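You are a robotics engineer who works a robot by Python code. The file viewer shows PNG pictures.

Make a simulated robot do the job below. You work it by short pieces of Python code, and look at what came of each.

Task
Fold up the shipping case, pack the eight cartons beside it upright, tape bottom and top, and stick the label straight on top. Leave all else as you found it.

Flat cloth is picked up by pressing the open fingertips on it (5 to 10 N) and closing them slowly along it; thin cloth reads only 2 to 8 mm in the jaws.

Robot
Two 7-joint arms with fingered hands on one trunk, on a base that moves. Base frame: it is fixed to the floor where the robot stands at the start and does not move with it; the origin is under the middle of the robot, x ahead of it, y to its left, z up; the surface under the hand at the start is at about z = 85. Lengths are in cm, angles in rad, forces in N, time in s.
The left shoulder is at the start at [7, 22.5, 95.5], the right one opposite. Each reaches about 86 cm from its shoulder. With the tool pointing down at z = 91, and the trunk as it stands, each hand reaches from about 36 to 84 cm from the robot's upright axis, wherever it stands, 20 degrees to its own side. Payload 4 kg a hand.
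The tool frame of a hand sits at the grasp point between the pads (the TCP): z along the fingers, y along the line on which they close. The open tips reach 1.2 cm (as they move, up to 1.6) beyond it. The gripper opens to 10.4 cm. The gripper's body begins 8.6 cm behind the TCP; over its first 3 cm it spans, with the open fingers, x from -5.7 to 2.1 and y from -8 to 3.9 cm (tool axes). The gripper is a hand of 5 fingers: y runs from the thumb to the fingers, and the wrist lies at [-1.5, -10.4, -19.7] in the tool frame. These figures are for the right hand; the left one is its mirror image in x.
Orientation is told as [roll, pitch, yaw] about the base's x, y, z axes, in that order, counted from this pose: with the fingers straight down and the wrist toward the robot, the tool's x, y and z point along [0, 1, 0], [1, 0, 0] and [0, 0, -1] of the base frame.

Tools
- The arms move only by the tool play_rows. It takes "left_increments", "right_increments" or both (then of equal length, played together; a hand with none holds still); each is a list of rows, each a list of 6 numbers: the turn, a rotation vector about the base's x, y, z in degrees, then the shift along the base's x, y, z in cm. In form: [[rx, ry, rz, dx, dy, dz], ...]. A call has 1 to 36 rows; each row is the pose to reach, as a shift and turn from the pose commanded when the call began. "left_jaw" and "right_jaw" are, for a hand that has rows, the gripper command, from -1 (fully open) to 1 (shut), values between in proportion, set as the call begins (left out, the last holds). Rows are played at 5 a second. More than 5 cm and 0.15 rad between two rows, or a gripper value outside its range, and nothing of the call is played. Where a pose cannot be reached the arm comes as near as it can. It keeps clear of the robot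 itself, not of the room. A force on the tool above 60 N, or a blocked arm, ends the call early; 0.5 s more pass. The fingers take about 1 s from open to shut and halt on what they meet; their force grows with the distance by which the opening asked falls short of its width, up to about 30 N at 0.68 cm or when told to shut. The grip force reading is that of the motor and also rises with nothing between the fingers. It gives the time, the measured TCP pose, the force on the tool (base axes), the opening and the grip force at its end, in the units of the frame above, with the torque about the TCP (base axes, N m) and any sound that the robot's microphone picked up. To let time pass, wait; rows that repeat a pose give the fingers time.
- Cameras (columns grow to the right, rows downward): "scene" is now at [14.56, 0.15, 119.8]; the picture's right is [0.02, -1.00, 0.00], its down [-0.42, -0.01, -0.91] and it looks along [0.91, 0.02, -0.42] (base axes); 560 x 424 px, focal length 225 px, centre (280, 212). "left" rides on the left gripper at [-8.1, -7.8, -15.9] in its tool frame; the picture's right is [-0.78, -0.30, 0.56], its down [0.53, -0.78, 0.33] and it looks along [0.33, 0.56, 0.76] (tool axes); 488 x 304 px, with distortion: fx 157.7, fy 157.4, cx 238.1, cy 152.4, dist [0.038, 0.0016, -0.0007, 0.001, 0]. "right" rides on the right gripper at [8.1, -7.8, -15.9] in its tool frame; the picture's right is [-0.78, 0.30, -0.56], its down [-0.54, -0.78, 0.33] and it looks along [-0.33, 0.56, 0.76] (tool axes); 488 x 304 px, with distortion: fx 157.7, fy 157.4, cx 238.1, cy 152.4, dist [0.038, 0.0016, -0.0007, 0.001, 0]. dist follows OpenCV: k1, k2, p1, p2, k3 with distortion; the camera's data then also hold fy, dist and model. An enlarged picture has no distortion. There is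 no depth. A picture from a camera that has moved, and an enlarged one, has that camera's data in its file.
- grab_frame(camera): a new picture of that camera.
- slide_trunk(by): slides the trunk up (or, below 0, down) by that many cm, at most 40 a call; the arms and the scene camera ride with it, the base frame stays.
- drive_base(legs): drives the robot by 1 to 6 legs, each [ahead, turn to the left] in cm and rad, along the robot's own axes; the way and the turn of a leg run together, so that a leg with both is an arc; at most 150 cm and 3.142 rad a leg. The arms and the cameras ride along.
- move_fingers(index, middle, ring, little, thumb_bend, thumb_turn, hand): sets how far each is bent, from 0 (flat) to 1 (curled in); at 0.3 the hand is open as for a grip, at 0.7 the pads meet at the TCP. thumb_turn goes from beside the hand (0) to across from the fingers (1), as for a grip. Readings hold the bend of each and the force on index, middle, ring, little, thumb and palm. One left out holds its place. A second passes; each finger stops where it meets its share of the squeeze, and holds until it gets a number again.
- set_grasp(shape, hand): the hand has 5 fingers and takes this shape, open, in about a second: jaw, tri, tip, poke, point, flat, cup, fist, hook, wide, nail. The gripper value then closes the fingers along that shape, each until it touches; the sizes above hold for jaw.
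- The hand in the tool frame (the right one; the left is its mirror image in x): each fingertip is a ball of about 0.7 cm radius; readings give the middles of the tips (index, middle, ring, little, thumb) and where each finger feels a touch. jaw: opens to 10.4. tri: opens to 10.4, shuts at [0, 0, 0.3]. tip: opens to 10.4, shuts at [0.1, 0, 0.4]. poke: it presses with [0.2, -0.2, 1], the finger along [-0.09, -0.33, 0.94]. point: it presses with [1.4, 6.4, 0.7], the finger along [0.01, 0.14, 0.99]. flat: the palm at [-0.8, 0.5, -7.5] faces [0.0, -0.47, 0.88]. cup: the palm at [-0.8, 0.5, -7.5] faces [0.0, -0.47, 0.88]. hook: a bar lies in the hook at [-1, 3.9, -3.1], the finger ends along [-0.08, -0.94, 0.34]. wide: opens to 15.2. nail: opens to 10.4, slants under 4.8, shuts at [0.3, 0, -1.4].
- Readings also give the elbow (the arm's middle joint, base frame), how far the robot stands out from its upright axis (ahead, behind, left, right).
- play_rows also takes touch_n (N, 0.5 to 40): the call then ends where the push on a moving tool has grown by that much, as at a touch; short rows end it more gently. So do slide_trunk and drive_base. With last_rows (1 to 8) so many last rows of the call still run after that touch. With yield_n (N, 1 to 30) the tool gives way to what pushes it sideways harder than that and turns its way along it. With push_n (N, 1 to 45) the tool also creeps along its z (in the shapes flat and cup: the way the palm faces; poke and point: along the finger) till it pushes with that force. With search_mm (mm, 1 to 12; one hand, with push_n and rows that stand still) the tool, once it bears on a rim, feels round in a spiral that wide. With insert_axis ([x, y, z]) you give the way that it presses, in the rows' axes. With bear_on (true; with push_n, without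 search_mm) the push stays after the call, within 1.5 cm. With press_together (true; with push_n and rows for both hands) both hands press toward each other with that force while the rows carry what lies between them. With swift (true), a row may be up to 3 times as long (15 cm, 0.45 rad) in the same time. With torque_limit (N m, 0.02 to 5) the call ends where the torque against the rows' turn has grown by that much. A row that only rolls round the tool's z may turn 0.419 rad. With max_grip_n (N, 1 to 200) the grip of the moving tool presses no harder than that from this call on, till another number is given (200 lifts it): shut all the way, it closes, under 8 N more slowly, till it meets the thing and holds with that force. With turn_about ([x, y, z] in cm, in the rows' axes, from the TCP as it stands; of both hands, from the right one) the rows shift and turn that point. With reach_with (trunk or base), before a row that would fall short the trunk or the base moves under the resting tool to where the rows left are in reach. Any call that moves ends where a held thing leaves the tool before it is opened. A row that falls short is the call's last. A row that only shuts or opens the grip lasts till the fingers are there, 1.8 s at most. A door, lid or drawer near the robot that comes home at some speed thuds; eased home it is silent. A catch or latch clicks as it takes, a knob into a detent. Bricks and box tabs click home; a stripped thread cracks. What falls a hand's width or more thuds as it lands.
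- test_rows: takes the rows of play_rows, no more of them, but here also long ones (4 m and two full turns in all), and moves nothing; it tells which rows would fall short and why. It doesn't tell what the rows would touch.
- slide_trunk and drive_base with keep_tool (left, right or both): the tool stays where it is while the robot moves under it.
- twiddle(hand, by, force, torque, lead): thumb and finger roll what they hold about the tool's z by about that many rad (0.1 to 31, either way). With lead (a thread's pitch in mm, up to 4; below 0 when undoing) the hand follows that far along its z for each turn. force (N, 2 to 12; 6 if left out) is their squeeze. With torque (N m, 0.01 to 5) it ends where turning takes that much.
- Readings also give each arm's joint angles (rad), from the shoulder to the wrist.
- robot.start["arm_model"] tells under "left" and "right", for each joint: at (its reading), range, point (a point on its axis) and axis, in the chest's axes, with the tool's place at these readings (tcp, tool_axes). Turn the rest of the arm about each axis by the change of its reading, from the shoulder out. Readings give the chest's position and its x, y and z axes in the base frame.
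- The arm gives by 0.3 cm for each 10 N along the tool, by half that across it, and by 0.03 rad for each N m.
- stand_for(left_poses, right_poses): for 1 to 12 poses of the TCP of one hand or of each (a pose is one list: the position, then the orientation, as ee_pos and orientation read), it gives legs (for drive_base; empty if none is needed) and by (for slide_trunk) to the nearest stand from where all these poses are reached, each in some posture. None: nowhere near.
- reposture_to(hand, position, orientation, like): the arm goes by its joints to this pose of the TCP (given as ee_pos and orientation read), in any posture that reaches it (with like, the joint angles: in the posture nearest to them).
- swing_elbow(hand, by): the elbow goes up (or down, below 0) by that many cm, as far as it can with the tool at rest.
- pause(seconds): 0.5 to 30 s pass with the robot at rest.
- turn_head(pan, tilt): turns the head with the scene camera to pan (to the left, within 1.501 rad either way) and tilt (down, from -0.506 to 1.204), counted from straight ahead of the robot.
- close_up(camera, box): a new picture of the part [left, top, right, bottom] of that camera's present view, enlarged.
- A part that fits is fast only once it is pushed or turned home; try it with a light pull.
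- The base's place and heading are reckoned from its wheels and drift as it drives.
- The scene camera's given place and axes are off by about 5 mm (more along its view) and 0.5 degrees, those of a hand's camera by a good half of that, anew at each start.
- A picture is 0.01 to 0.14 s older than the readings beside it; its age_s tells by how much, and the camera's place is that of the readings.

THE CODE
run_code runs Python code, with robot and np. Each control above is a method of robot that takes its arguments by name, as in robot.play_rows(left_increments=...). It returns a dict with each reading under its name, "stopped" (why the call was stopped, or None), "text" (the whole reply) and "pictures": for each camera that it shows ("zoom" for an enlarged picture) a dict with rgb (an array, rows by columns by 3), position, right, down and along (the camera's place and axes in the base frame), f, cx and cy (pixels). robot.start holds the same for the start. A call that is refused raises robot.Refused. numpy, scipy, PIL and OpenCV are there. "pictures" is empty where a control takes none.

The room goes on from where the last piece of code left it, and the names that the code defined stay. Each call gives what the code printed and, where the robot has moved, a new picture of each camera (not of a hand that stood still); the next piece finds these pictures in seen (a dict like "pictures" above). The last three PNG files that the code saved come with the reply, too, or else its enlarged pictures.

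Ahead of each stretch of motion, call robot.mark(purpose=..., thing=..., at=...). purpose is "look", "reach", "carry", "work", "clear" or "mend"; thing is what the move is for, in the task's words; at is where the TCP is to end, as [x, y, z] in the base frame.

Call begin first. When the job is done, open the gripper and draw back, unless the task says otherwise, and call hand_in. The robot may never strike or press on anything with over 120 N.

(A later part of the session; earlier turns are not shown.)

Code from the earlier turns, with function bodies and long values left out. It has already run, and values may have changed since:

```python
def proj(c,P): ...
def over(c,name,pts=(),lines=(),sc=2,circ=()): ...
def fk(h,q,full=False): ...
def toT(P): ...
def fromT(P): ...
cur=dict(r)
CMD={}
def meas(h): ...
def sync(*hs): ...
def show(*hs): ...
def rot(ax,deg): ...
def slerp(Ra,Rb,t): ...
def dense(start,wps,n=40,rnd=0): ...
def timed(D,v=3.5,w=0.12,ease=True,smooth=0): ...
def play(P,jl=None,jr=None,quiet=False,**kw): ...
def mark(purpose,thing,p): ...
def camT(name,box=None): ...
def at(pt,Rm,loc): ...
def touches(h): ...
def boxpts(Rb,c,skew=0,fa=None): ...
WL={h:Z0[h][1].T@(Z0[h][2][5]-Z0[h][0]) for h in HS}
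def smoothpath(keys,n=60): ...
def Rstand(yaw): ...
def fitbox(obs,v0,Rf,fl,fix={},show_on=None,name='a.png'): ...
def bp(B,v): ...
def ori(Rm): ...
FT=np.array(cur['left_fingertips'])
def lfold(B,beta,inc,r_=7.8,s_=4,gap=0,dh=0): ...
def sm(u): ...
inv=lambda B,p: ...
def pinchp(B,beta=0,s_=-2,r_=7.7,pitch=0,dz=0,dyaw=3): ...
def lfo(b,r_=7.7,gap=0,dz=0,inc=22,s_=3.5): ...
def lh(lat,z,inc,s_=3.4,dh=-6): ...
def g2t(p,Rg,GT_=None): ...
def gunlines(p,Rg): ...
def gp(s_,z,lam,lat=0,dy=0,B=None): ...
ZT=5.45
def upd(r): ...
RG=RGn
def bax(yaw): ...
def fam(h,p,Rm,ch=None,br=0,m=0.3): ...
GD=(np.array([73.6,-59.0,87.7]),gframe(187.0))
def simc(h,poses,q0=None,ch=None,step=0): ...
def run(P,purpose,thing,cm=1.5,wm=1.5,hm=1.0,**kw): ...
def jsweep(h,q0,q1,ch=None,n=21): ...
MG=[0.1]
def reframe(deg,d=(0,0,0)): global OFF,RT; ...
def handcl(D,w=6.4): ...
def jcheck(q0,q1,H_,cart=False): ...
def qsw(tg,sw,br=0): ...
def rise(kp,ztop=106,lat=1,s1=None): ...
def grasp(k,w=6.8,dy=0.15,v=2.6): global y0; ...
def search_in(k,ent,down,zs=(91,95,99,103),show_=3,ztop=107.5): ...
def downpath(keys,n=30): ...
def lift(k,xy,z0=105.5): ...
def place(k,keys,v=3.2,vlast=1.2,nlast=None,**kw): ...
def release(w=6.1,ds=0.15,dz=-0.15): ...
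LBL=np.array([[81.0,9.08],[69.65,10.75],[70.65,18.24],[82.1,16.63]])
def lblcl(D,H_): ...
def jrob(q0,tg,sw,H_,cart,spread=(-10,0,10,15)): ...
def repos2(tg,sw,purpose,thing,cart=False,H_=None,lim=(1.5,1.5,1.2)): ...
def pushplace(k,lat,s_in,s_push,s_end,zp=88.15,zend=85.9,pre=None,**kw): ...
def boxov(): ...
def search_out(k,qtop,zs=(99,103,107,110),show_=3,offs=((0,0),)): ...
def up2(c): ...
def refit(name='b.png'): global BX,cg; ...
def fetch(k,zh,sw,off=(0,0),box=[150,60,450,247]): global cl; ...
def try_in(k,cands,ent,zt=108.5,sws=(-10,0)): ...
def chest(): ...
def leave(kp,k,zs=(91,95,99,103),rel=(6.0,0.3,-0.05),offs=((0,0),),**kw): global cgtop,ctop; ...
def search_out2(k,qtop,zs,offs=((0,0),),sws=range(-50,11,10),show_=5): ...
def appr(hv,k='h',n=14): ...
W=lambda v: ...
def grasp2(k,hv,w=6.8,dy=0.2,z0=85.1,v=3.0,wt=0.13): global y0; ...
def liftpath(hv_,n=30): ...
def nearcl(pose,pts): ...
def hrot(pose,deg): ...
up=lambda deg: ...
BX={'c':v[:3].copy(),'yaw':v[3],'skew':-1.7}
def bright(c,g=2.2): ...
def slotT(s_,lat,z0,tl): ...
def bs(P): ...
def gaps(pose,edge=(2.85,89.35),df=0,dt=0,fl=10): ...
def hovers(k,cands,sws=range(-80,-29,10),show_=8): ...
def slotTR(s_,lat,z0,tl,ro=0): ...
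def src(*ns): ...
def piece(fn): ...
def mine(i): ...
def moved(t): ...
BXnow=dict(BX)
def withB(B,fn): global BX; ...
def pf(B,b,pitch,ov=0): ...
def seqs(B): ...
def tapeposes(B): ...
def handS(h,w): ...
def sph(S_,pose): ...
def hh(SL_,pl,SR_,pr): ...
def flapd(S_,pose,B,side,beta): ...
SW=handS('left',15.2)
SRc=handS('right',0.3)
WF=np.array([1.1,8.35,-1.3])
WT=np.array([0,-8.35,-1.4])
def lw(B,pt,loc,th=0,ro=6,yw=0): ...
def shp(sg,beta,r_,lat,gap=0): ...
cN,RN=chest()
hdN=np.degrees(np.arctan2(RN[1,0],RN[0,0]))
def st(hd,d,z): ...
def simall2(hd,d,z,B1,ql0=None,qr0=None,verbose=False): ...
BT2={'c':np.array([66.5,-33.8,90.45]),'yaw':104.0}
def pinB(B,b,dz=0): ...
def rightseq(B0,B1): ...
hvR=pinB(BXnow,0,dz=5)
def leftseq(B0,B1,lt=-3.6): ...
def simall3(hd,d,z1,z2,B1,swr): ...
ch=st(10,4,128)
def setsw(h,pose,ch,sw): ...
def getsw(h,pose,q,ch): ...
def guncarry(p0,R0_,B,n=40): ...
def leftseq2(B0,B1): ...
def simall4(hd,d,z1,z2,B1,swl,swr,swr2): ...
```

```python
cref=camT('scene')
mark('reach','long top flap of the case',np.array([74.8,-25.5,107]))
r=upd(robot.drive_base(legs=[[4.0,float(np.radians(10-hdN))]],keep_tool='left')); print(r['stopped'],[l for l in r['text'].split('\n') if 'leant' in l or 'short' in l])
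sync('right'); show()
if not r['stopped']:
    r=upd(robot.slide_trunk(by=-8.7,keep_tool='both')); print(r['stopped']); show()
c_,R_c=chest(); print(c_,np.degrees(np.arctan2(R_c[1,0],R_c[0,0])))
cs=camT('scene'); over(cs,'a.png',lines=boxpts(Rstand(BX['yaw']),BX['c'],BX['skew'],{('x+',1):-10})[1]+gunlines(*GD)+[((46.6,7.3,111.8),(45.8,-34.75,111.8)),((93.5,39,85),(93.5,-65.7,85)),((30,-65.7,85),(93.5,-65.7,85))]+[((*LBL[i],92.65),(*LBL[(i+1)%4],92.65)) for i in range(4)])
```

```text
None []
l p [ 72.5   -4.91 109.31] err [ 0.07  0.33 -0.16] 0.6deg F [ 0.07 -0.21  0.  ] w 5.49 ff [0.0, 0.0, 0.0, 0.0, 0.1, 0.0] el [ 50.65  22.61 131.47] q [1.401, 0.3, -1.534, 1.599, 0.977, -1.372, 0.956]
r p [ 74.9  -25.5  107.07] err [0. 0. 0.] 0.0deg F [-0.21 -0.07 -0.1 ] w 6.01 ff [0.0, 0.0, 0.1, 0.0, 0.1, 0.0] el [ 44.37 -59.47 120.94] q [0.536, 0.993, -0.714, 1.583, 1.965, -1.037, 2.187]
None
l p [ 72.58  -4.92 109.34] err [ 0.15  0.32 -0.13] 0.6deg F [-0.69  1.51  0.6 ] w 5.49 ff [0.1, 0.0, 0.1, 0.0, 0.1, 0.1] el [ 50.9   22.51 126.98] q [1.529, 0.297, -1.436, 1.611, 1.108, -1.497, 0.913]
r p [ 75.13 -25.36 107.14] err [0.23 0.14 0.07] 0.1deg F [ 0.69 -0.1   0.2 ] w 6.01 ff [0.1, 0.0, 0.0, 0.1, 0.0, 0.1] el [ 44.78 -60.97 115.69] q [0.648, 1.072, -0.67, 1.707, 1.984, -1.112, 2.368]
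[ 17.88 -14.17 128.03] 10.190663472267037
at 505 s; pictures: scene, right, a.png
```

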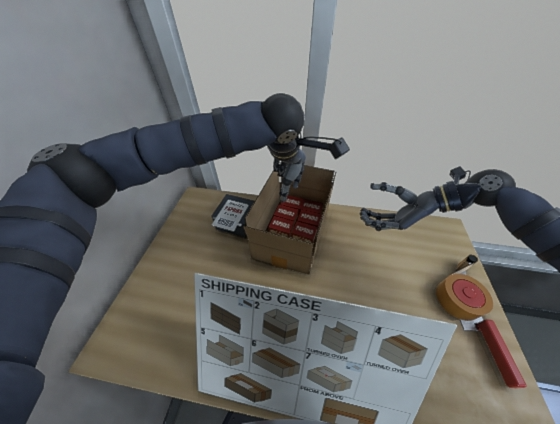

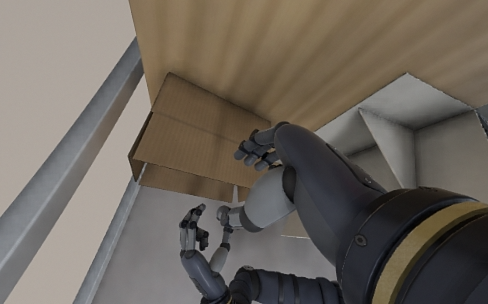

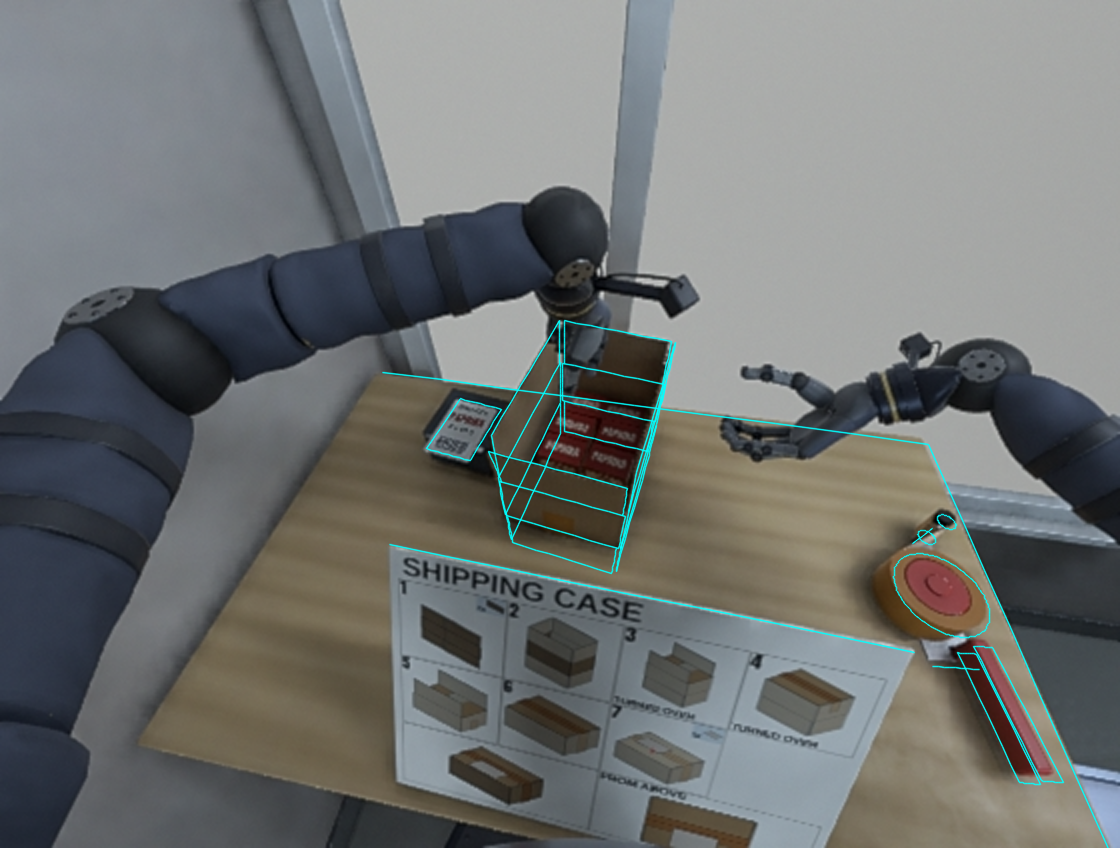

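```python
lines0=lambda:boxpts(Rstand(BX['yaw']),BX['c'],BX['skew'],{('x+',1):-10})[1]+gunlines(*GD)+[((46.6,7.3,111.8),(45.8,-34.75,111.8)),((93.5,39,85),(93.5,-65.7,85)),((30,-65.7,85),(93.5,-65.7,85))]+[((*LBL[i],92.65),(*LBL[(i+1)%4],92.65)) for i in range(4)]
cg=camT('scene',[185,150,375,294]); over(cg,'a.png',lines=lines0())
cg2=camT('scene',[390,205,560,400]); over(cg2,'b.png',lines=lines0())
cr=camT('right',[110,60,300,220]); over(cr,'c.png',lines=lines0())
```

```text
at 505 s; pictures: a.png, b.png, c.png
```

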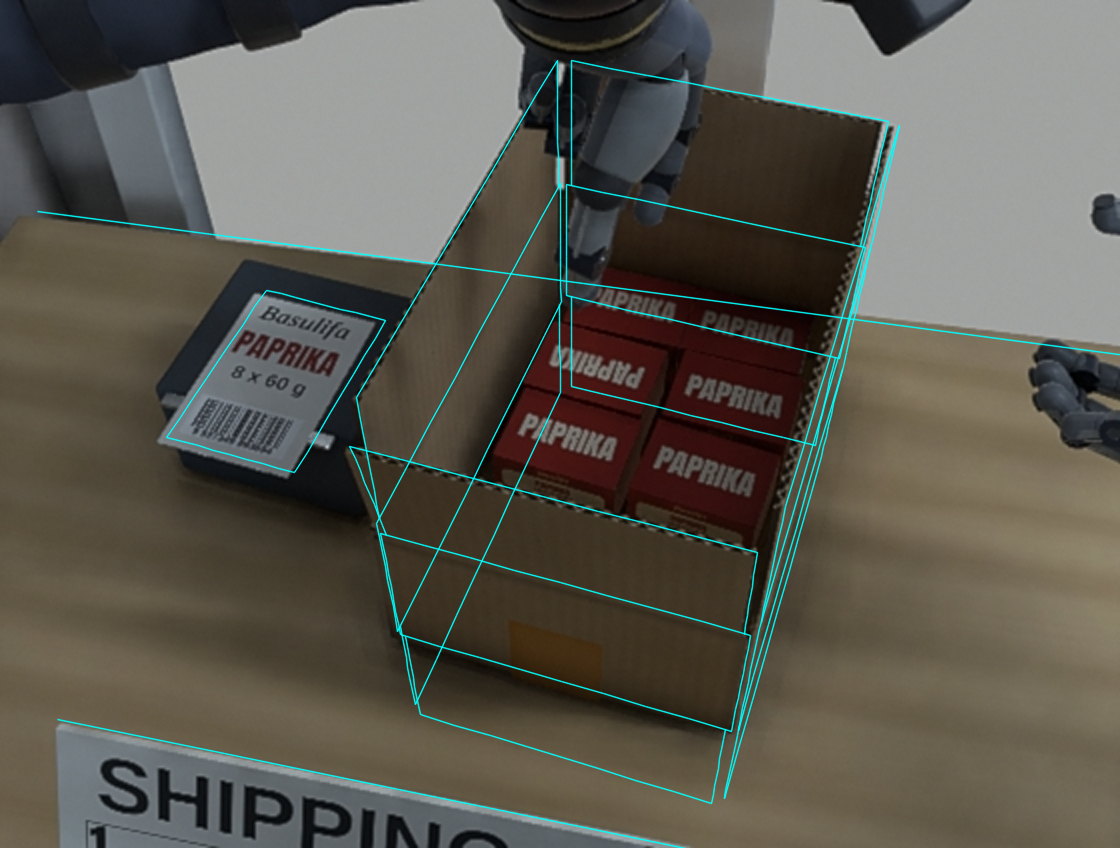

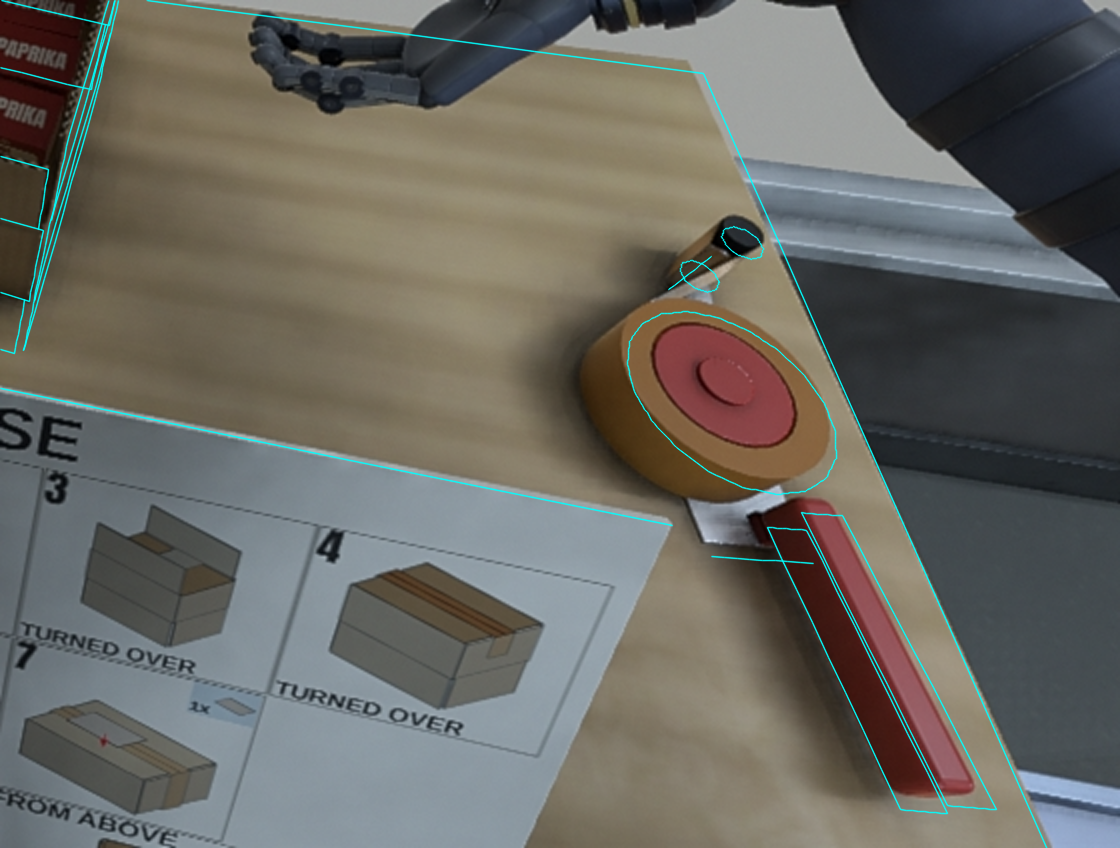

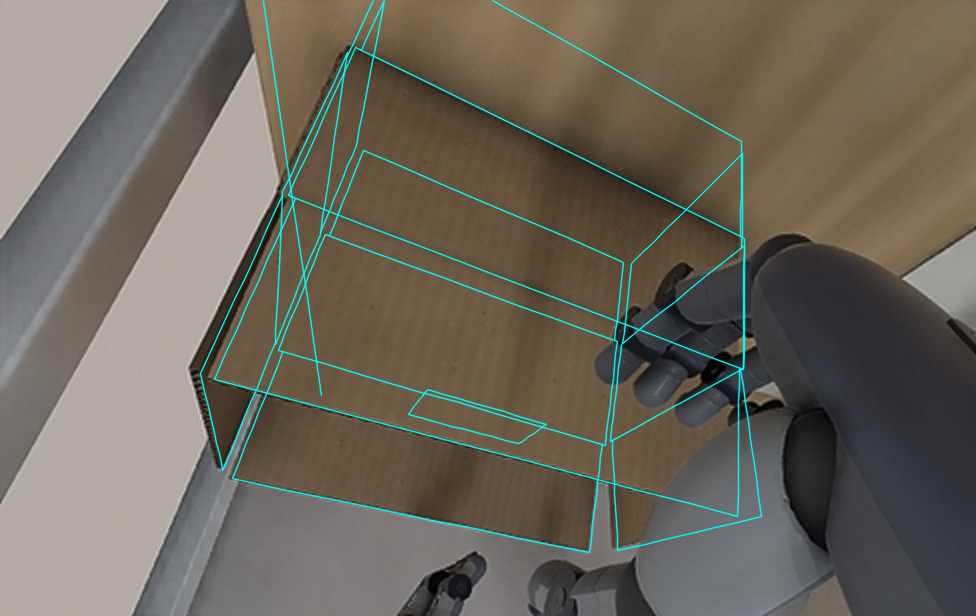

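```python
def retag(c,deg,c0):
    Rz=rot('z',deg); c=dict(c); c['position']=c0+Rz@(c['position']-c0)
    for k_ in ('right','down','along'): c[k_]=Rz@c[k_]
    return c
c0_=chest()[0]*[1,1,0]; reframe(-0.4); cg,cg2,cr=[retag(c,-0.4,c0_) for c in (cg,cg2,cr)]
obs=[(('y+',1,-1,'t'),cg,896,127),(('x-',1,1,'t'),cg,883,121),(('y-',1,1,'t'),cg,354,401),(('x+',1,-1,'t'),cg,345,451),(('x+',1,1,'t'),cg,753,555),(('x+',-1,1,'w'),cg,729,732),(('x+',-1,-1,'w'),cg,394,637),(('x+',1,1,'w'),cg,747,636),
 (('y+',1,-1,'t'),cr,209,376),(('y+',-1,-1,'w'),cr,353,45),(('y-',1,1,'ti'),cr,590,549),(('y-',1,-1,'ti'),cr,229,476),(('y+',-1,1,'w'),cr,741,240)]
v,Pn=fitbox(obs,[*BX['c'],BX['yaw'],-1.73,0,0,0,0,-10,0],Rstand,[('y-',1),('y+',1),('x+',1),('x-',1)],fix={2:90.45,4:-1.73,5:0,6:0},show_on=cg,name='a.png')
print('moved',inv(BX,v[:3])[:2],round(v[3]-BX['yaw'],1)); print([(proj(c_,Pn[k_])*2-[u,w]).round(0).tolist() for k_,c_,u,w in obs])
BX={'c':v[:3].copy(),'yaw':v[3],'skew':-1.7}; BXnow=dict(BX)
over(cg2,'b.png',lines=lines0())
# joint path of the right arm to the pinch hover
hvR=pinB(BXnow,0,dz=5); qr=setsw('right',hvR,chest(),-35); js=jsweep('right',cur['right_joint angles'],qr); SRo=handS('right',6)
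print(qr); 
for p,Rm,J,a,b in js[::2]: print(p.round(1),'card %.1f'%a,'elY %.0f'%J[3][1],'R',flapd(SRo,(p,Rm),BX,'R',0),'F',flapd(SRo,(p,Rm),BX,'F',0),'hands',hh(SW,CMD['left'],SRo,(p,Rm)))
```

```text
fit [ 77.33  -6.69  90.45  80.99  -1.73   0.     0.     0.64  -1.12 -11.38   1.08] res 2.5
moved [-0.12  0.23] -0.2
[[2.0, -2.0], [1.0, 0.0], [1.0, -4.0], [-0.0, -1.0], [0.0, 1.0], [-0.0, -2.0], [3.0, -3.0], [1.0, -3.0], [4.0, 3.0], [1.0, 5.0], [1.0, 3.0], [3.0, 2.0], [1.0, -2.0]]
[ 1.14  0.55 -0.84  1.41  1.45 -1.42 -0.57]
[ 74.9 -25.9 107.1] card 12.9 elY -61 R 8.7 F 15.5 hands 16.2
[ 74.9 -24.2 107.7] card 12.1 elY -60 R 7.1 F 14.0 hands 14.4
[ 74.6 -22.6 108.1] card 11.3 elY -59 R 5.4 F 12.5 hands 13.1
[ 74.4 -21.3 108.2] card 10.4 elY -57 R 3.8 F 10.7 hands 12.4
[ 74.2 -20.2 108.1] card 9.6 elY -56 R 2.4 F 9.2 hands 10.8
[ 74.2 -19.3 107.9] card 8.7 elY -54 R 1.2 F 8.4 hands 9.1
[ 74.5 -18.6 107.6] card 7.9 elY -53 R 0.5 F 7.5 hands 7.3
[ 75.2 -18.  107.5] card 7.2 elY -51 R 0.2 F 5.6 hands 5.5
[ 76.3 -17.4 107.5] card 6.6 elY -50 R 0.6 F 5.5 hands 3.7
[ 77.7 -16.8 107.8] card 6.2 elY -48 R 2.5 F 6.2 hands 2.2
[ 79.4 -16.1 108.6] card 6.0 elY -46 R 4.2 F 6.9 hands 1.0
at 505 s; pictures: a.png, b.png
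```

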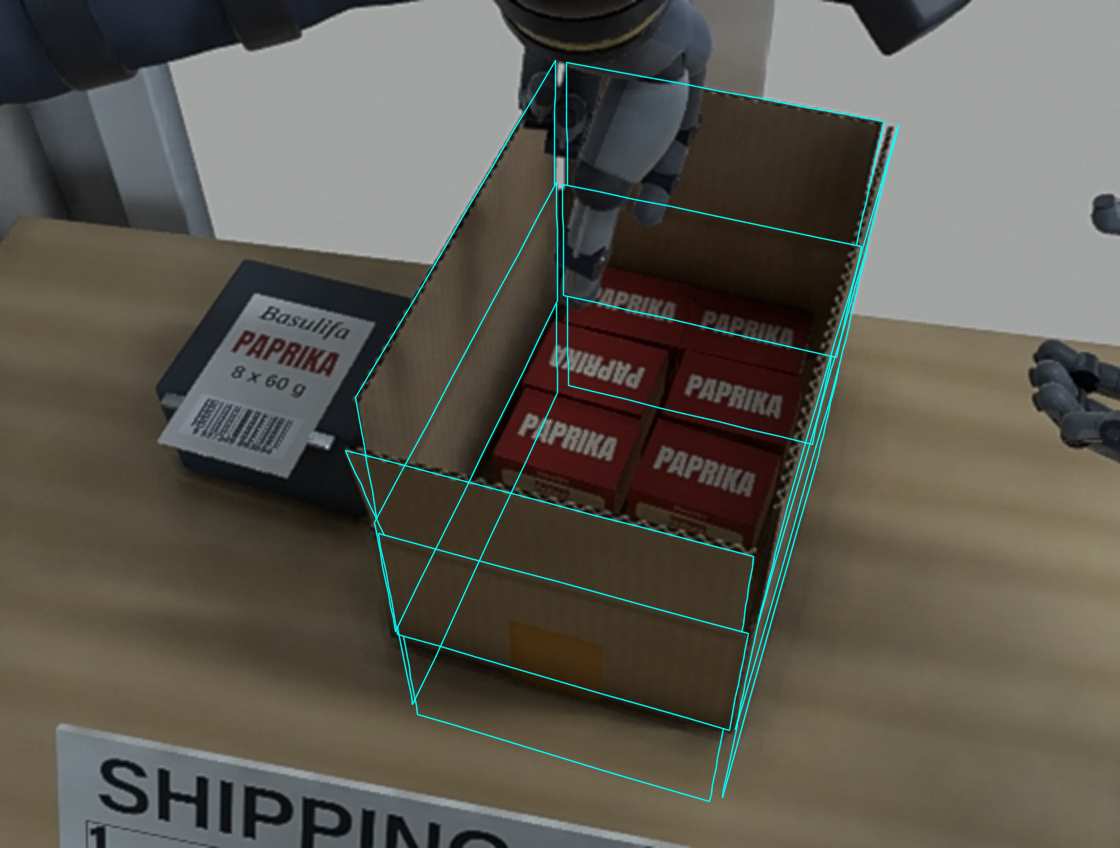

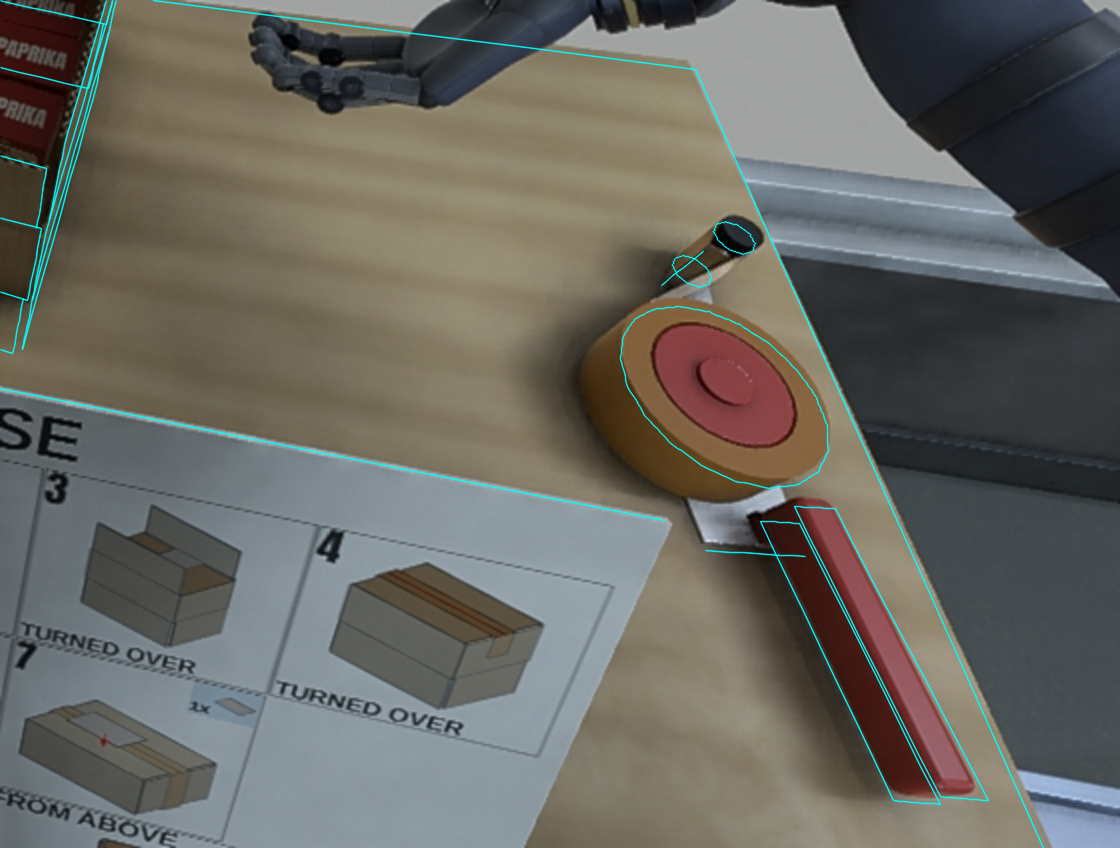

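```python
jw=lambda w:float(np.clip(1-2*w/15.2,-1,1))
c_,R_c=chest(); elb=lambda h,q:(fk(h,q,True)[2]@R_c.T+c_)[3]
print('sw',getsw('left',CMD['left'],np.array(cur['left_joint angles']),chest()),[(s,elb('left',setsw('left',CMD['left'],chest(),s)).round(1)) for s in (10,20,30,35)])
hv2=(hvR[0]+bax(BX['yaw'])[1]*4.0+[0,0,2.0],hvR[1]); qr=setsw('right',hv2,chest(),-38); js=jsweep('right',cur['right_joint angles'],qr)
cl_=(min(x[3] for x in js),min(flapd(SRo,(x[0],x[1]),BX,'R',0) for x in js),min(hh(SW,CMD['left'],SRo,(x[0],x[1])) for x in js)); print(cl_)
if min(cl_)>2.5:
    mark('reach','short top flaps of the case',CMD['left'][0])
    upd(robot.set_grasp(shape='wide',hand='left')); print(np.array(cur['left_fingertips']))
    by=float(elb('left',setsw('left',CMD['left'],chest(),32))[2]-toT(cur['left_elbow'])[2]); print('by',by)
    upd(robot.swing_elbow(hand='left',by=round(by,1))); show('left')
    mark('reach','long top flap of the case',hv2[0])
    r=upd(robot.reposture_to(hand='right',position=[float(x) for x in fromT(hv2[0])],orientation=ori(hv2[1]),like=[float(x) for x in qr])); CMD['right']=hv2; show('right'); print(qr,cur['time'])
    cr=camT('right'); over(cr,'c.png',lines=lines0())
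```

```text
sw -5 [(10, array([ 50.9,  22.2, 133.3])), (20, array([ 50.4,  21.3, 136.9])), (30, array([ 49.7,  19.9, 140.3])), (35, array([ 49.3,  18.9, 141.9]))]
(np.float64(6.280572545641194), 3.0, 4.6)
[[-0.61  8.09 -1.28]
 [ 1.1   8.03 -1.18]
 [ 2.79  7.91 -1.4 ]
 [ 4.62  6.89 -2.97]
 [ 0.19 -8.18 -1.25]]
by 13.366987384649534
l p [ 72.54  -5.51 109.42] err [ 0.05  0.11 -0.05] 0.6deg F [-0.09  0.72 -0.4 ] w 15.18 ff [0.0, 0.0, 0.0, 0.0, 0.0, 0.1] el [ 49.54  20.03 140.16] q [1.986, 0.225, -2.021, 1.611, 1.51, -1.042, 1.038]
r p [ 78.73 -19.97 110.58] err [-0.02  0.08  0.03] 0.2deg F [ 0.2  -0.03  0.  ] w 6.01 ff [0.1, 0.1, 0.0, 0.0, 0.0, 0.0] el [ 56.63 -47.66 116.12] q [1.087, 0.588, -0.682, 1.466, 1.44, -1.545, -0.585]
[ 1.09  0.59 -0.69  1.47  1.44 -1.54 -0.59] 511.5
at 512 s; pictures: scene, right, left, c.png
```

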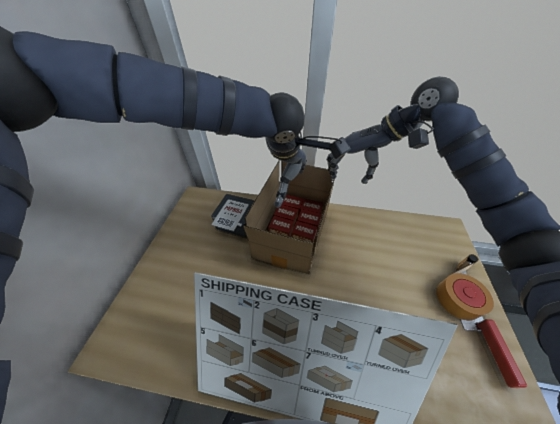

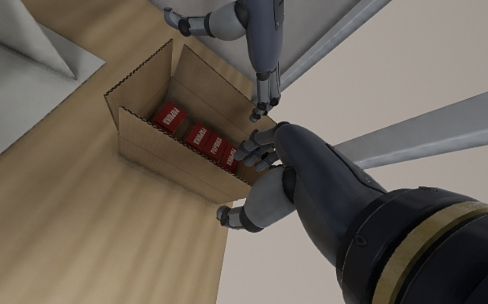

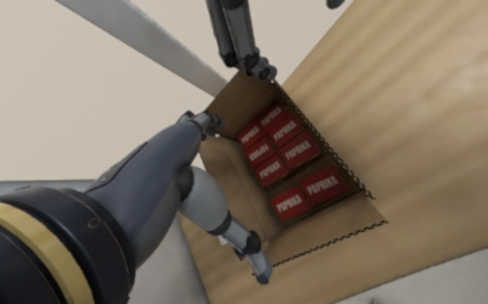

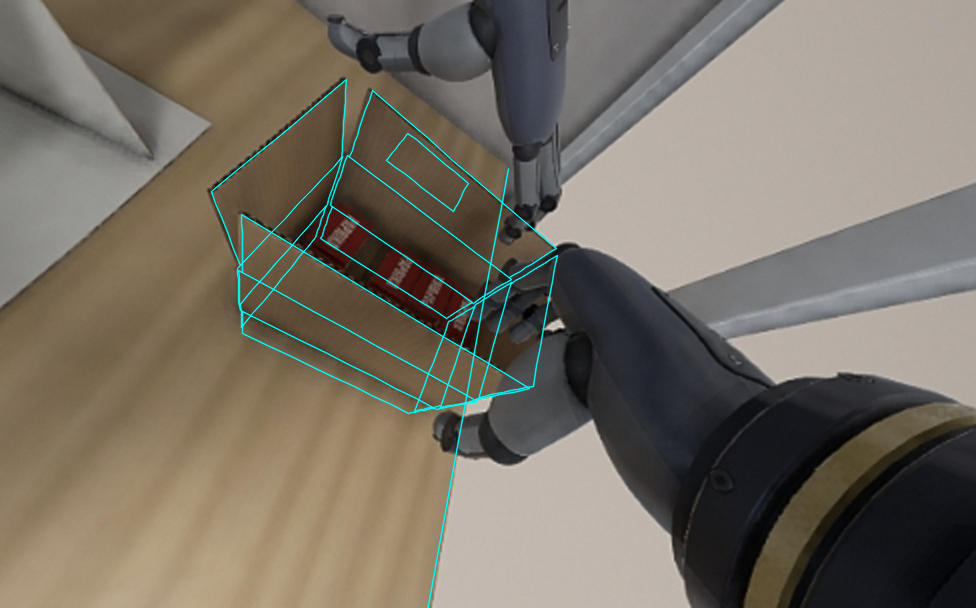

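```python
WF=np.array([1.1,8.03,-1.18]); WT=np.array([0.19,-8.18,-1.25]); SW=handS('left',14.9); lt=-3.5
B=BX; pin=pinchp(B,-1,s_=-3.5,dyaw=0); SR4=handS('right',3.6)
DL=dense(CMD['left'],[lw(B,[-12.5,lt,18.0],WF,0,0),lw(B,[-15.7,lt,16.3],WF,0,0),lw(B,shp(-1,0,7.0,lt,1.6),WF,0,0)],n=12)
DR=dense(CMD['right'],[(pin[0]+[0,0,5.6]+bax(B['yaw'])[1]*1.8,pin[1]),(pin[0]+[0,0,3.4],pin[1]),pin],n=12)
P=timed({'left':DL,'right':DR},v=2.6,smooth=0.8)
print([(hh(SW,a,SR4,b),flapd(SW,a,B,'F',0),flapd(SW,a,B,'L',0),flapd(SR4,b,B,'R',-1)) for a,b in zip(P['left'],P['right'])])
if min(hh(SW,a,SR4,b) for a,b in zip(P['left'],P['right']))>1.5:
    r=run(P,'reach','top flaps of the case',jr=jw(3.6))
    if r is not None and not r['stopped']:
        r=play({'right':[pin]*2},jr=1.0,max_grip_n=22); print([None if t is None else inv(BX,t).round(1) for t in touches('right')],cur['right_grip_force'])
    cg=camT('scene',[200,110,390,290]); over(cg,'a.png',lines=lines0())
```

```text
[(5.2, 8.9, 7.0, 4.5), (5.3, 6.8, 6.4, 4.1), (5.5, 4.9, 5.8, 3.8), (5.5, 3.5, 5.1, 3.3), (5.0, 2.6, 4.5, 2.7), (4.2, 2.0, 3.9, 1.9), (3.7, 1.3, 3.0, 1.4), (3.5, 0.7, 2.1, 1.4)]
left 0.1 card/wall/hand/err (14.2, 15.4, 21.8, 0.0) q_end [ 1.71  0.11 -2.07  1.15  1.36 -0.72  0.95] 
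right 0.1 card/wall/hand/err (3.7, 21.5, 22.7, 0.0) q_end [ 1.    0.51 -0.75  1.4   1.35 -1.42 -0.63] 
l p [ 85.23  -5.05 101.06] err [ 0.02  0.46 -0.01] 0.5deg F [ 0.28 -0.85  1.2 ] w 15.18 ff [0.0, 0.0, 0.0, 0.0, 0.1, 0.1] el [ 53.04  16.59 131.35] q [1.712, 0.115, -2.068, 1.154, 1.361, -0.731, 0.948]
r p [ 79.29 -16.22 103.56] err [-0.07  0.02  0.01] 0.2deg F [-0.25  0.34  0.  ] w 3.37 ff [0.0, 0.0, 0.1, 0.0, 0.0, 0.0] el [ 56.38 -45.3  112.93] q [1.004, 0.508, -0.74, 1.401, 1.349, -1.419, -0.628]
r p [ 79.34 -16.21 103.57] err [-0.02  0.03  0.02] 0.2deg F [ 0.09 -0.72  1.4 ] w 0.0 ff [12.5, 3.0, 2.2, 3.5, 21.5, 0.0] el [ 56.51 -45.29 112.96] q [1.005, 0.506, -0.74, 1.4, 1.349, -1.421, -0.632]
[array([-2.7,  9.1, 12.6]), array([-4.6,  9.1, 12.8]), array([-6.1,  9.1, 13.1]), array([-7.8,  9.1, 14. ]), array([-3.4,  9.4, 12.7])] 22.0
at 516 s; pictures: scene, right, left, a.png
```

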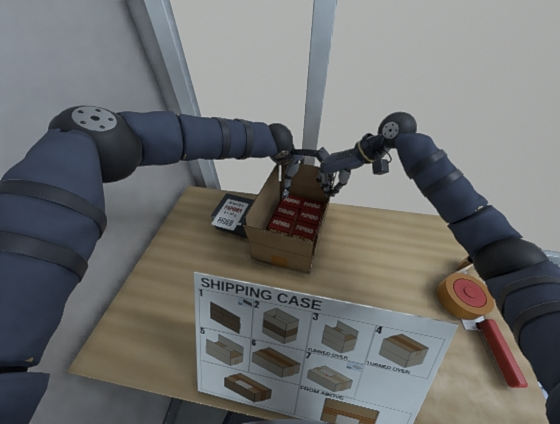

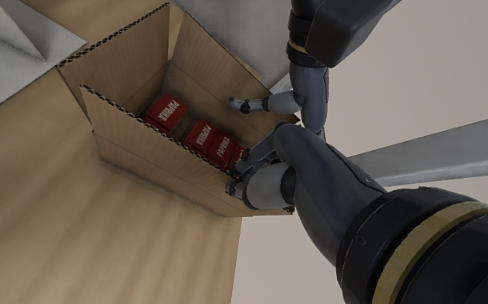

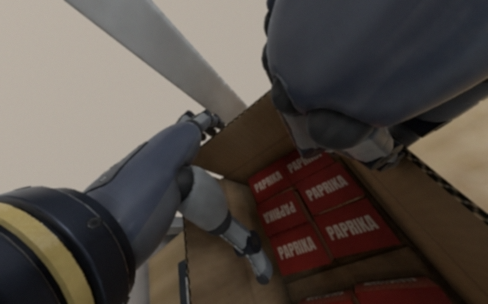

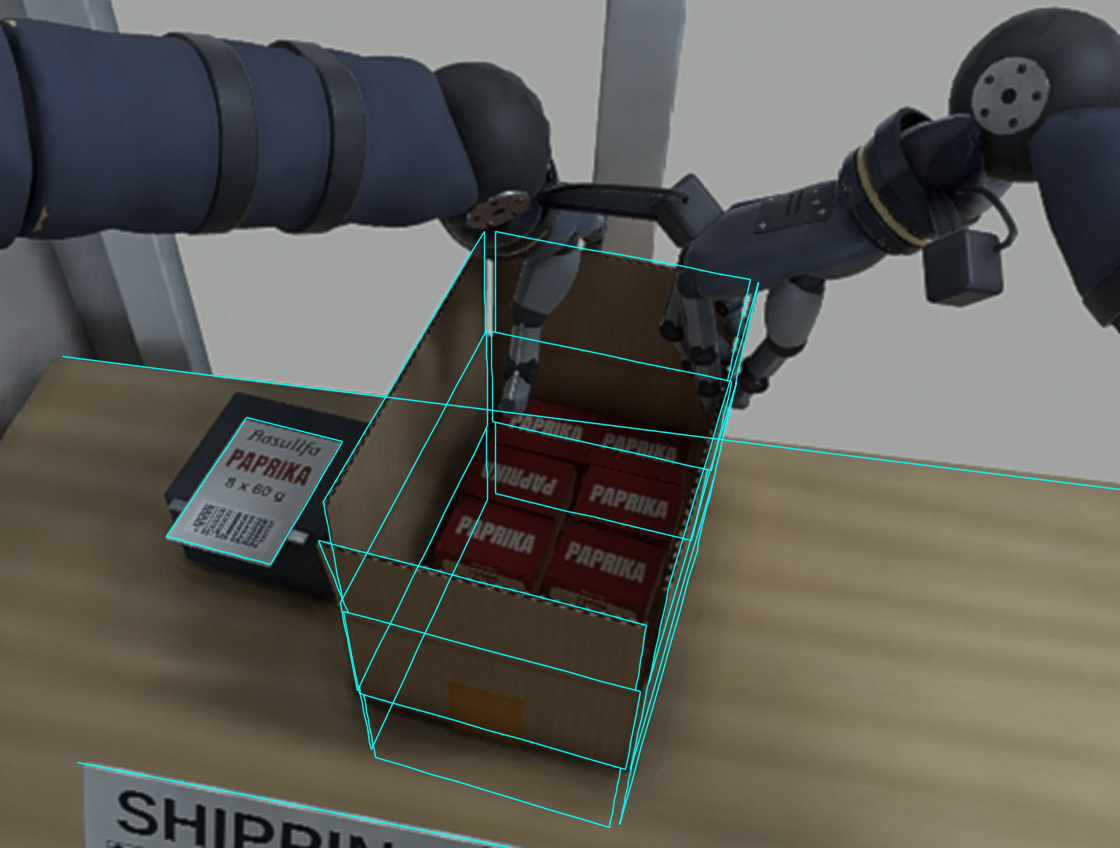

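```python
lt=-3.15; pr=CMD['right']
print('far sweep vs right hand',min(flapd(SRc,pr,B,'F',b) for b in range(0,120,5)),'near',min(flapd(SRc,pr,B,'N',b) for b in range(0,120,5)))
K1=smoothpath([shp(-1,0,7.0,lt-0.35,1.6),shp(-1,5,7.0,lt,0.3),shp(-1,35,6.9,lt),shp(-1,65,6.7,lt),shp(-1,95,6.4,lt),shp(-1,122,6.2,lt)],40)
D1=[lw(B,k_,WF,0,0) for k_ in K1]
tl=lt+0.9
K2=smoothpath([list(K1[-1]+[16.21,0.9,0.07]),[8.6,tl,8],[10,tl,13.6],[13.5,tl,16.0],[16.3,tl,15.2],[16.9,tl,12.6]],40)
D2=[lw(B,k_,WT,0,0) for k_ in K2]
P={'left':timed({'left':D1},v=1.9)['left']+timed({'left':D2},v=3.0)['left']}
print('L',min(flapd(SW,a,B,'L',0) for a in P['left']),'N',[flapd(SW,a,B,'N',-11) for a in P['left'][-10:]],'hands',min(hh(SW,a,SRc,pr) for a in P['left']),len(P['left']))
r=run(P,'work','short top flaps of the case'); show('right')
cg=camT('scene',[200,110,390,290]); over(cg,'a.png',lines=boxpts(Rstand(BX['yaw']),BX['c'],BX['skew'],{('x+',1):-11,('x-',1):65})[1])
cr=camT('right',[60,0,330,240]); over(cr,'c.png',lines=boxpts(Rstand(BX['yaw']),BX['c'],BX['skew'],{('x+',1):-11,('x-',1):65})[1])
```

```text
far sweep vs right hand 0.8 near 8.0
L 1.1 N [3.6, 3.6, 4.0, 4.4, 4.3, 3.6, 2.3, 1.2, 1.0, 0.3] hands 3.9 19
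left 0.1 card/wall/hand/err (10.4, 10.2, 11.9, 0.0) q_end [ 1.89  0.38 -2.15  1.93  0.95 -0.88  1.55] 
l p [ 69.02  -2.92 101.95] err [-0.02  0.37  0.15] 0.5deg F [-0.56  0.29  3.8 ] w 15.19 ff [0.1, 0.0, 0.0, 0.1, 3.6, 0.0] el [ 48.7   26.5  133.91] q [1.805, 0.436, -2.04, 1.934, 0.937, -0.969, 1.47]
r p [ 79.26 -16.2  103.59] err [-0.09  0.04  0.04] 0.3deg F [-0.89  0.13 -0.3 ] w 0.0 ff [13.9, 3.8, 2.9, 4.7, 23.1, 0.0] el [ 56.19 -45.49 113.04] q [1.002, 0.506, -0.742, 1.401, 1.347, -1.415, -0.635]
at 520 s; pictures: scene, left, a.png, c.png
```

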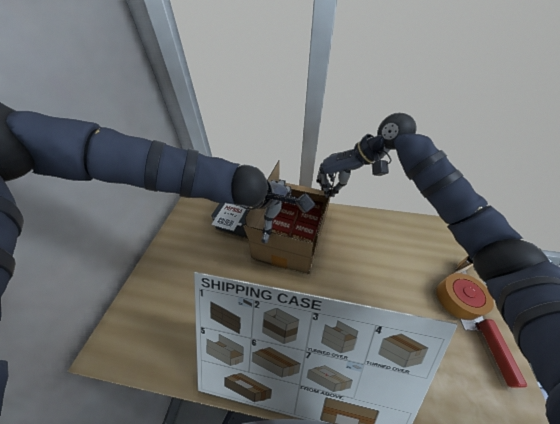

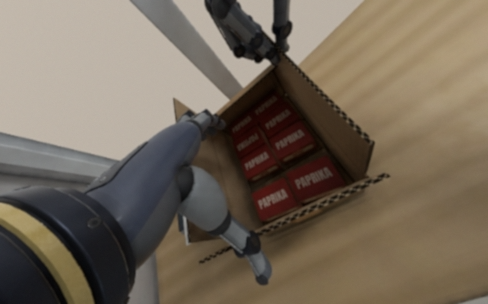

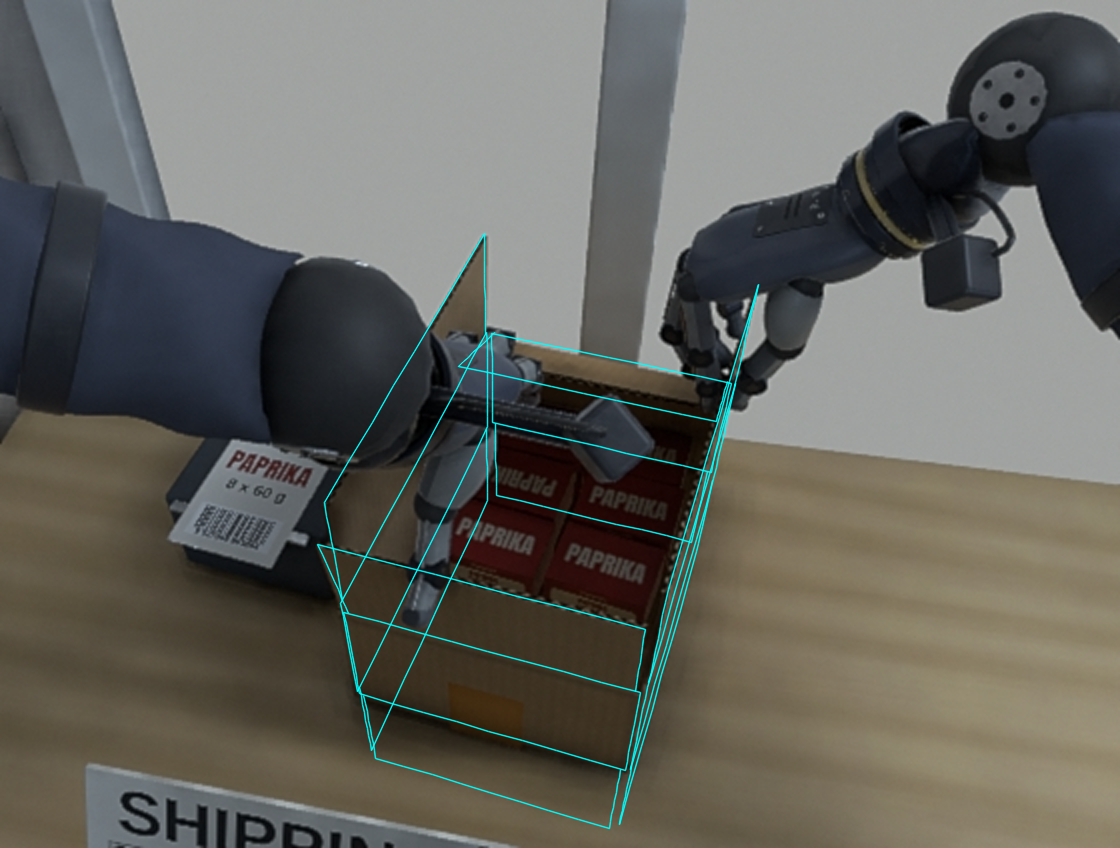

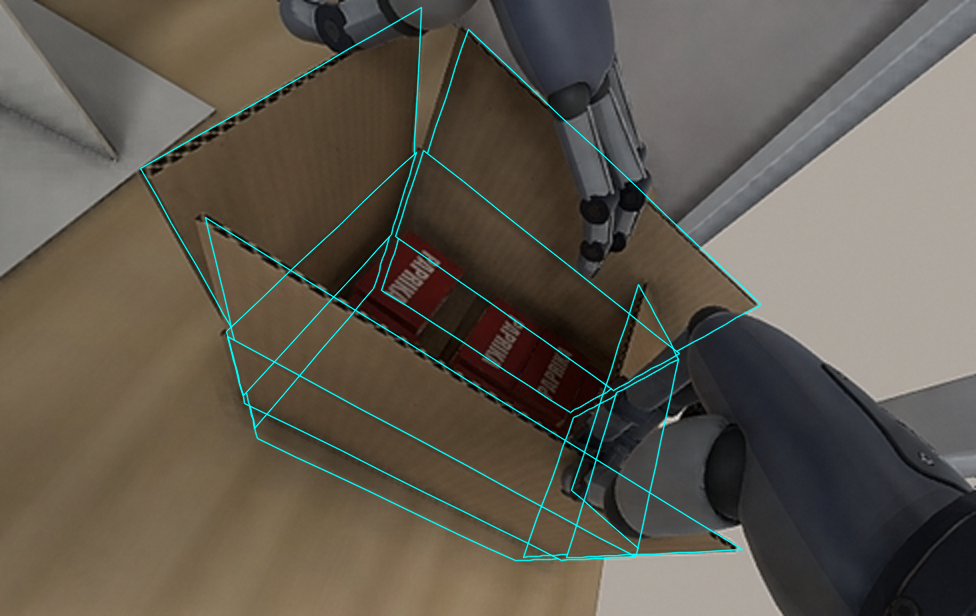

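```python
print([None if t is None else inv(BX,t).round(1) for t in touches('left')],cur['left_touch'])
K3=smoothpath([[16.9,tl,12.6],[15.9,tl,12.8],[13.6,tl,12.7],[11.4,tl,11.7],[9.9,tl,9.8],[9.5,tl,7],[9.5,tl,3.7]],40)
D3=[lw(B,k_,WT,0,0) for k_ in K3]
P=timed({'left':D3},v=1.6); print('L',min(flapd(SW,a,B,'L',0) for a in P['left']),'hands',min(hh(SW,a,SRc,pr) for a in P['left']),len(P['left']))
r=run(P,'work','short top flaps of the case'); show('right'); print([None if t is None else inv(BX,t).round(1) for t in touches('left')])
cg=camT('scene',[200,110,390,290]); over(cg,'a.png',lines=boxpts(Rstand(BX['yaw']),BX['c'],BX['skew'],{('x+',1):120,('x-',1):109})[1])
cr=camT('right',[60,0,330,240]); over(cr,'c.png',lines=boxpts(Rstand(BX['yaw']),BX['c'],BX['skew'],{('x+',1):120,('x-',1):109})[1])
```

```text
[None, None, None, None, array([15.1, -2.4, 13.4])] [None, None, None, None, [0.04, -6.33, -1.89]]
L 1.1 hands 4.4 10
left 0.1 card/wall/hand/err (10.2, 9.3, 12.7, 0.0) q_end [ 1.59  0.27 -2.08  1.53  0.88 -0.78  1.38] 
l p [76.49 -4.08 93.3 ] err [0.14 0.37 0.4 ] 0.6deg F [ 1.43 -1.23  9.3 ] w 15.19 ff [0.0, 3.0, 0.0, 0.1, 5.8, 0.0] el [ 51.79  21.55 127.95] q [1.606, 0.264, -2.091, 1.524, 0.902, -0.785, 1.374]
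r p [ 79.25 -16.19 103.61] err [-0.1   0.05  0.06] 0.3deg F [ 0.45 -0.37  0.4 ] w 0.0 ff [13.6, 3.6, 2.9, 5.0, 23.4, 0.0] el [ 56.27 -45.6  113.31] q [1.0, 0.506, -0.742, 1.4, 1.347, -1.414, -0.639]
[None, array([-7.7, -3.2,  3.5]), None, None, array([ 9.7, -2.4,  3.9])]
at 523 s; pictures: scene, left, a.png, c.png
```

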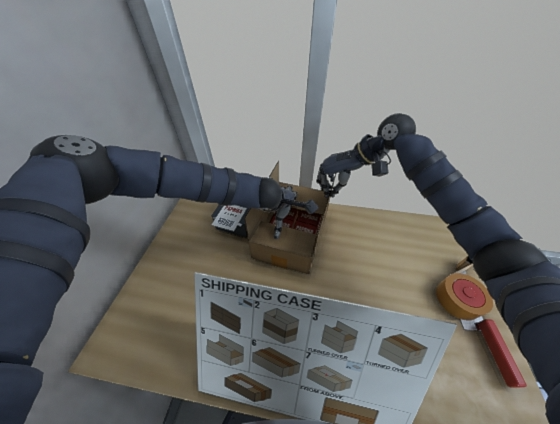

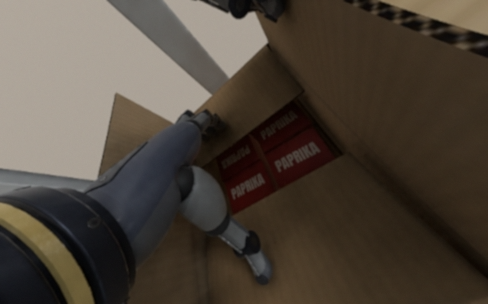

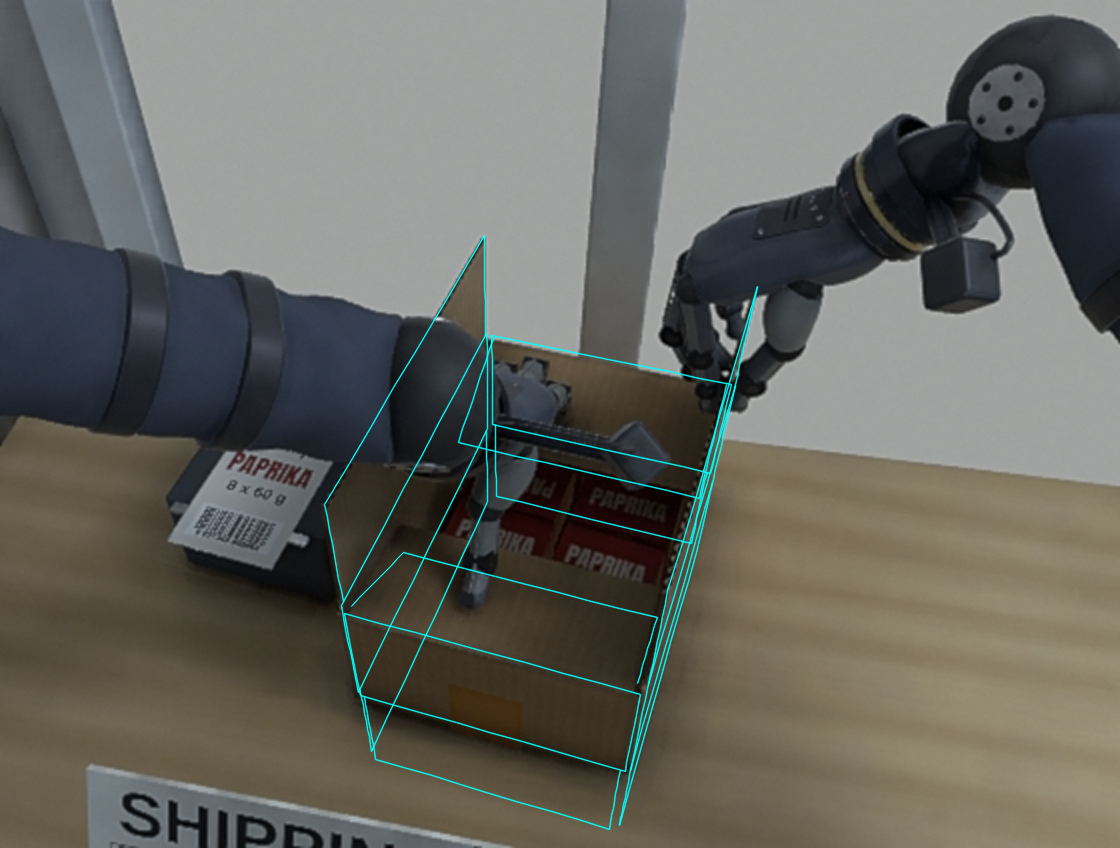

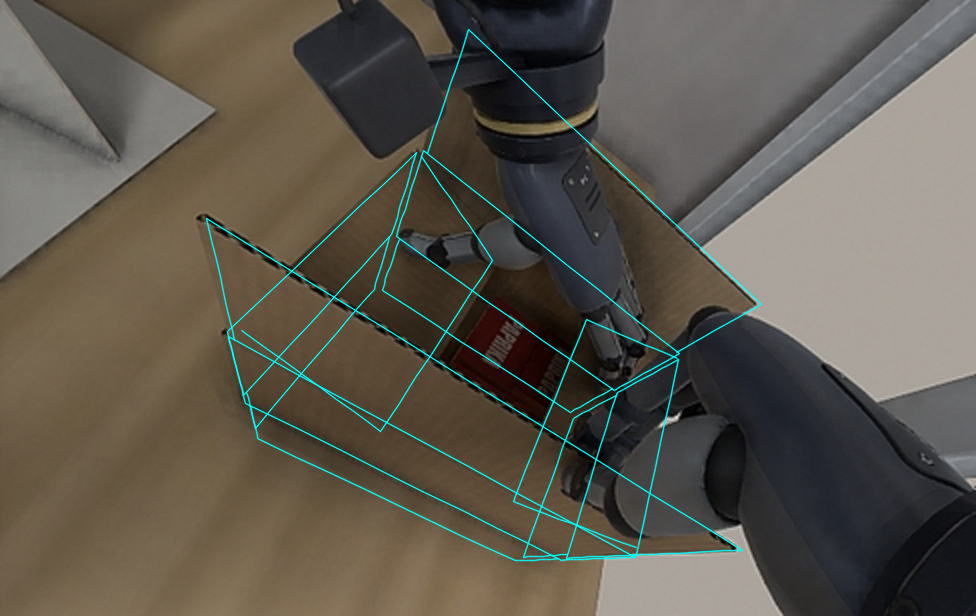

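```python
def pf2(B,b,ov,pit=None): return pinchp(B,b,s_=-3.5,pitch=-(min(0.55*(b+1),18+0.42*max(0,b-32)) if pit is None else pit),dz=-ov,dyaw=0)
pl_=meas('left'); print([(b,hh(SW,pl_,SRc,pf2(B,b,0.45)),flapd(SW,pl_,B,'R',b)) for b in (20,28,32,36,40)])
PR=[pf2(B,-1,0.25),pf2(B,1,0.4)]+[pf2(B,b,0.45) for b in (6,11,16,22,28,33,36)]
if hh(SW,pl_,SRc,PR[-1])>1.0:
    r=run({'right':PR},'work','long top flap of the case'); show('left'); print([None if t is None else inv(BX,t).round(1) for t in touches('right')])
    fa={('x+',1):108,('x-',1):104,('y+',1):36}
    cg=camT('scene',[200,110,390,290]); over(cg,'a.png',lines=boxpts(Rstand(BX['yaw']),BX['c'],BX['skew'],fa)[1])
    cr=camT('right',[60,0,330,240]); over(cr,'c.png',lines=boxpts(Rstand(BX['yaw']),BX['c'],BX['skew'],fa)[1])
```

```text
[(20, 2.7, 3.9), (28, 1.5, 4.5), (32, 1.0, 4.3), (36, 0.5, 3.8), (40, 0.1, 3.2)]
at 523 s; pictures: none, as the robot has not moved
```

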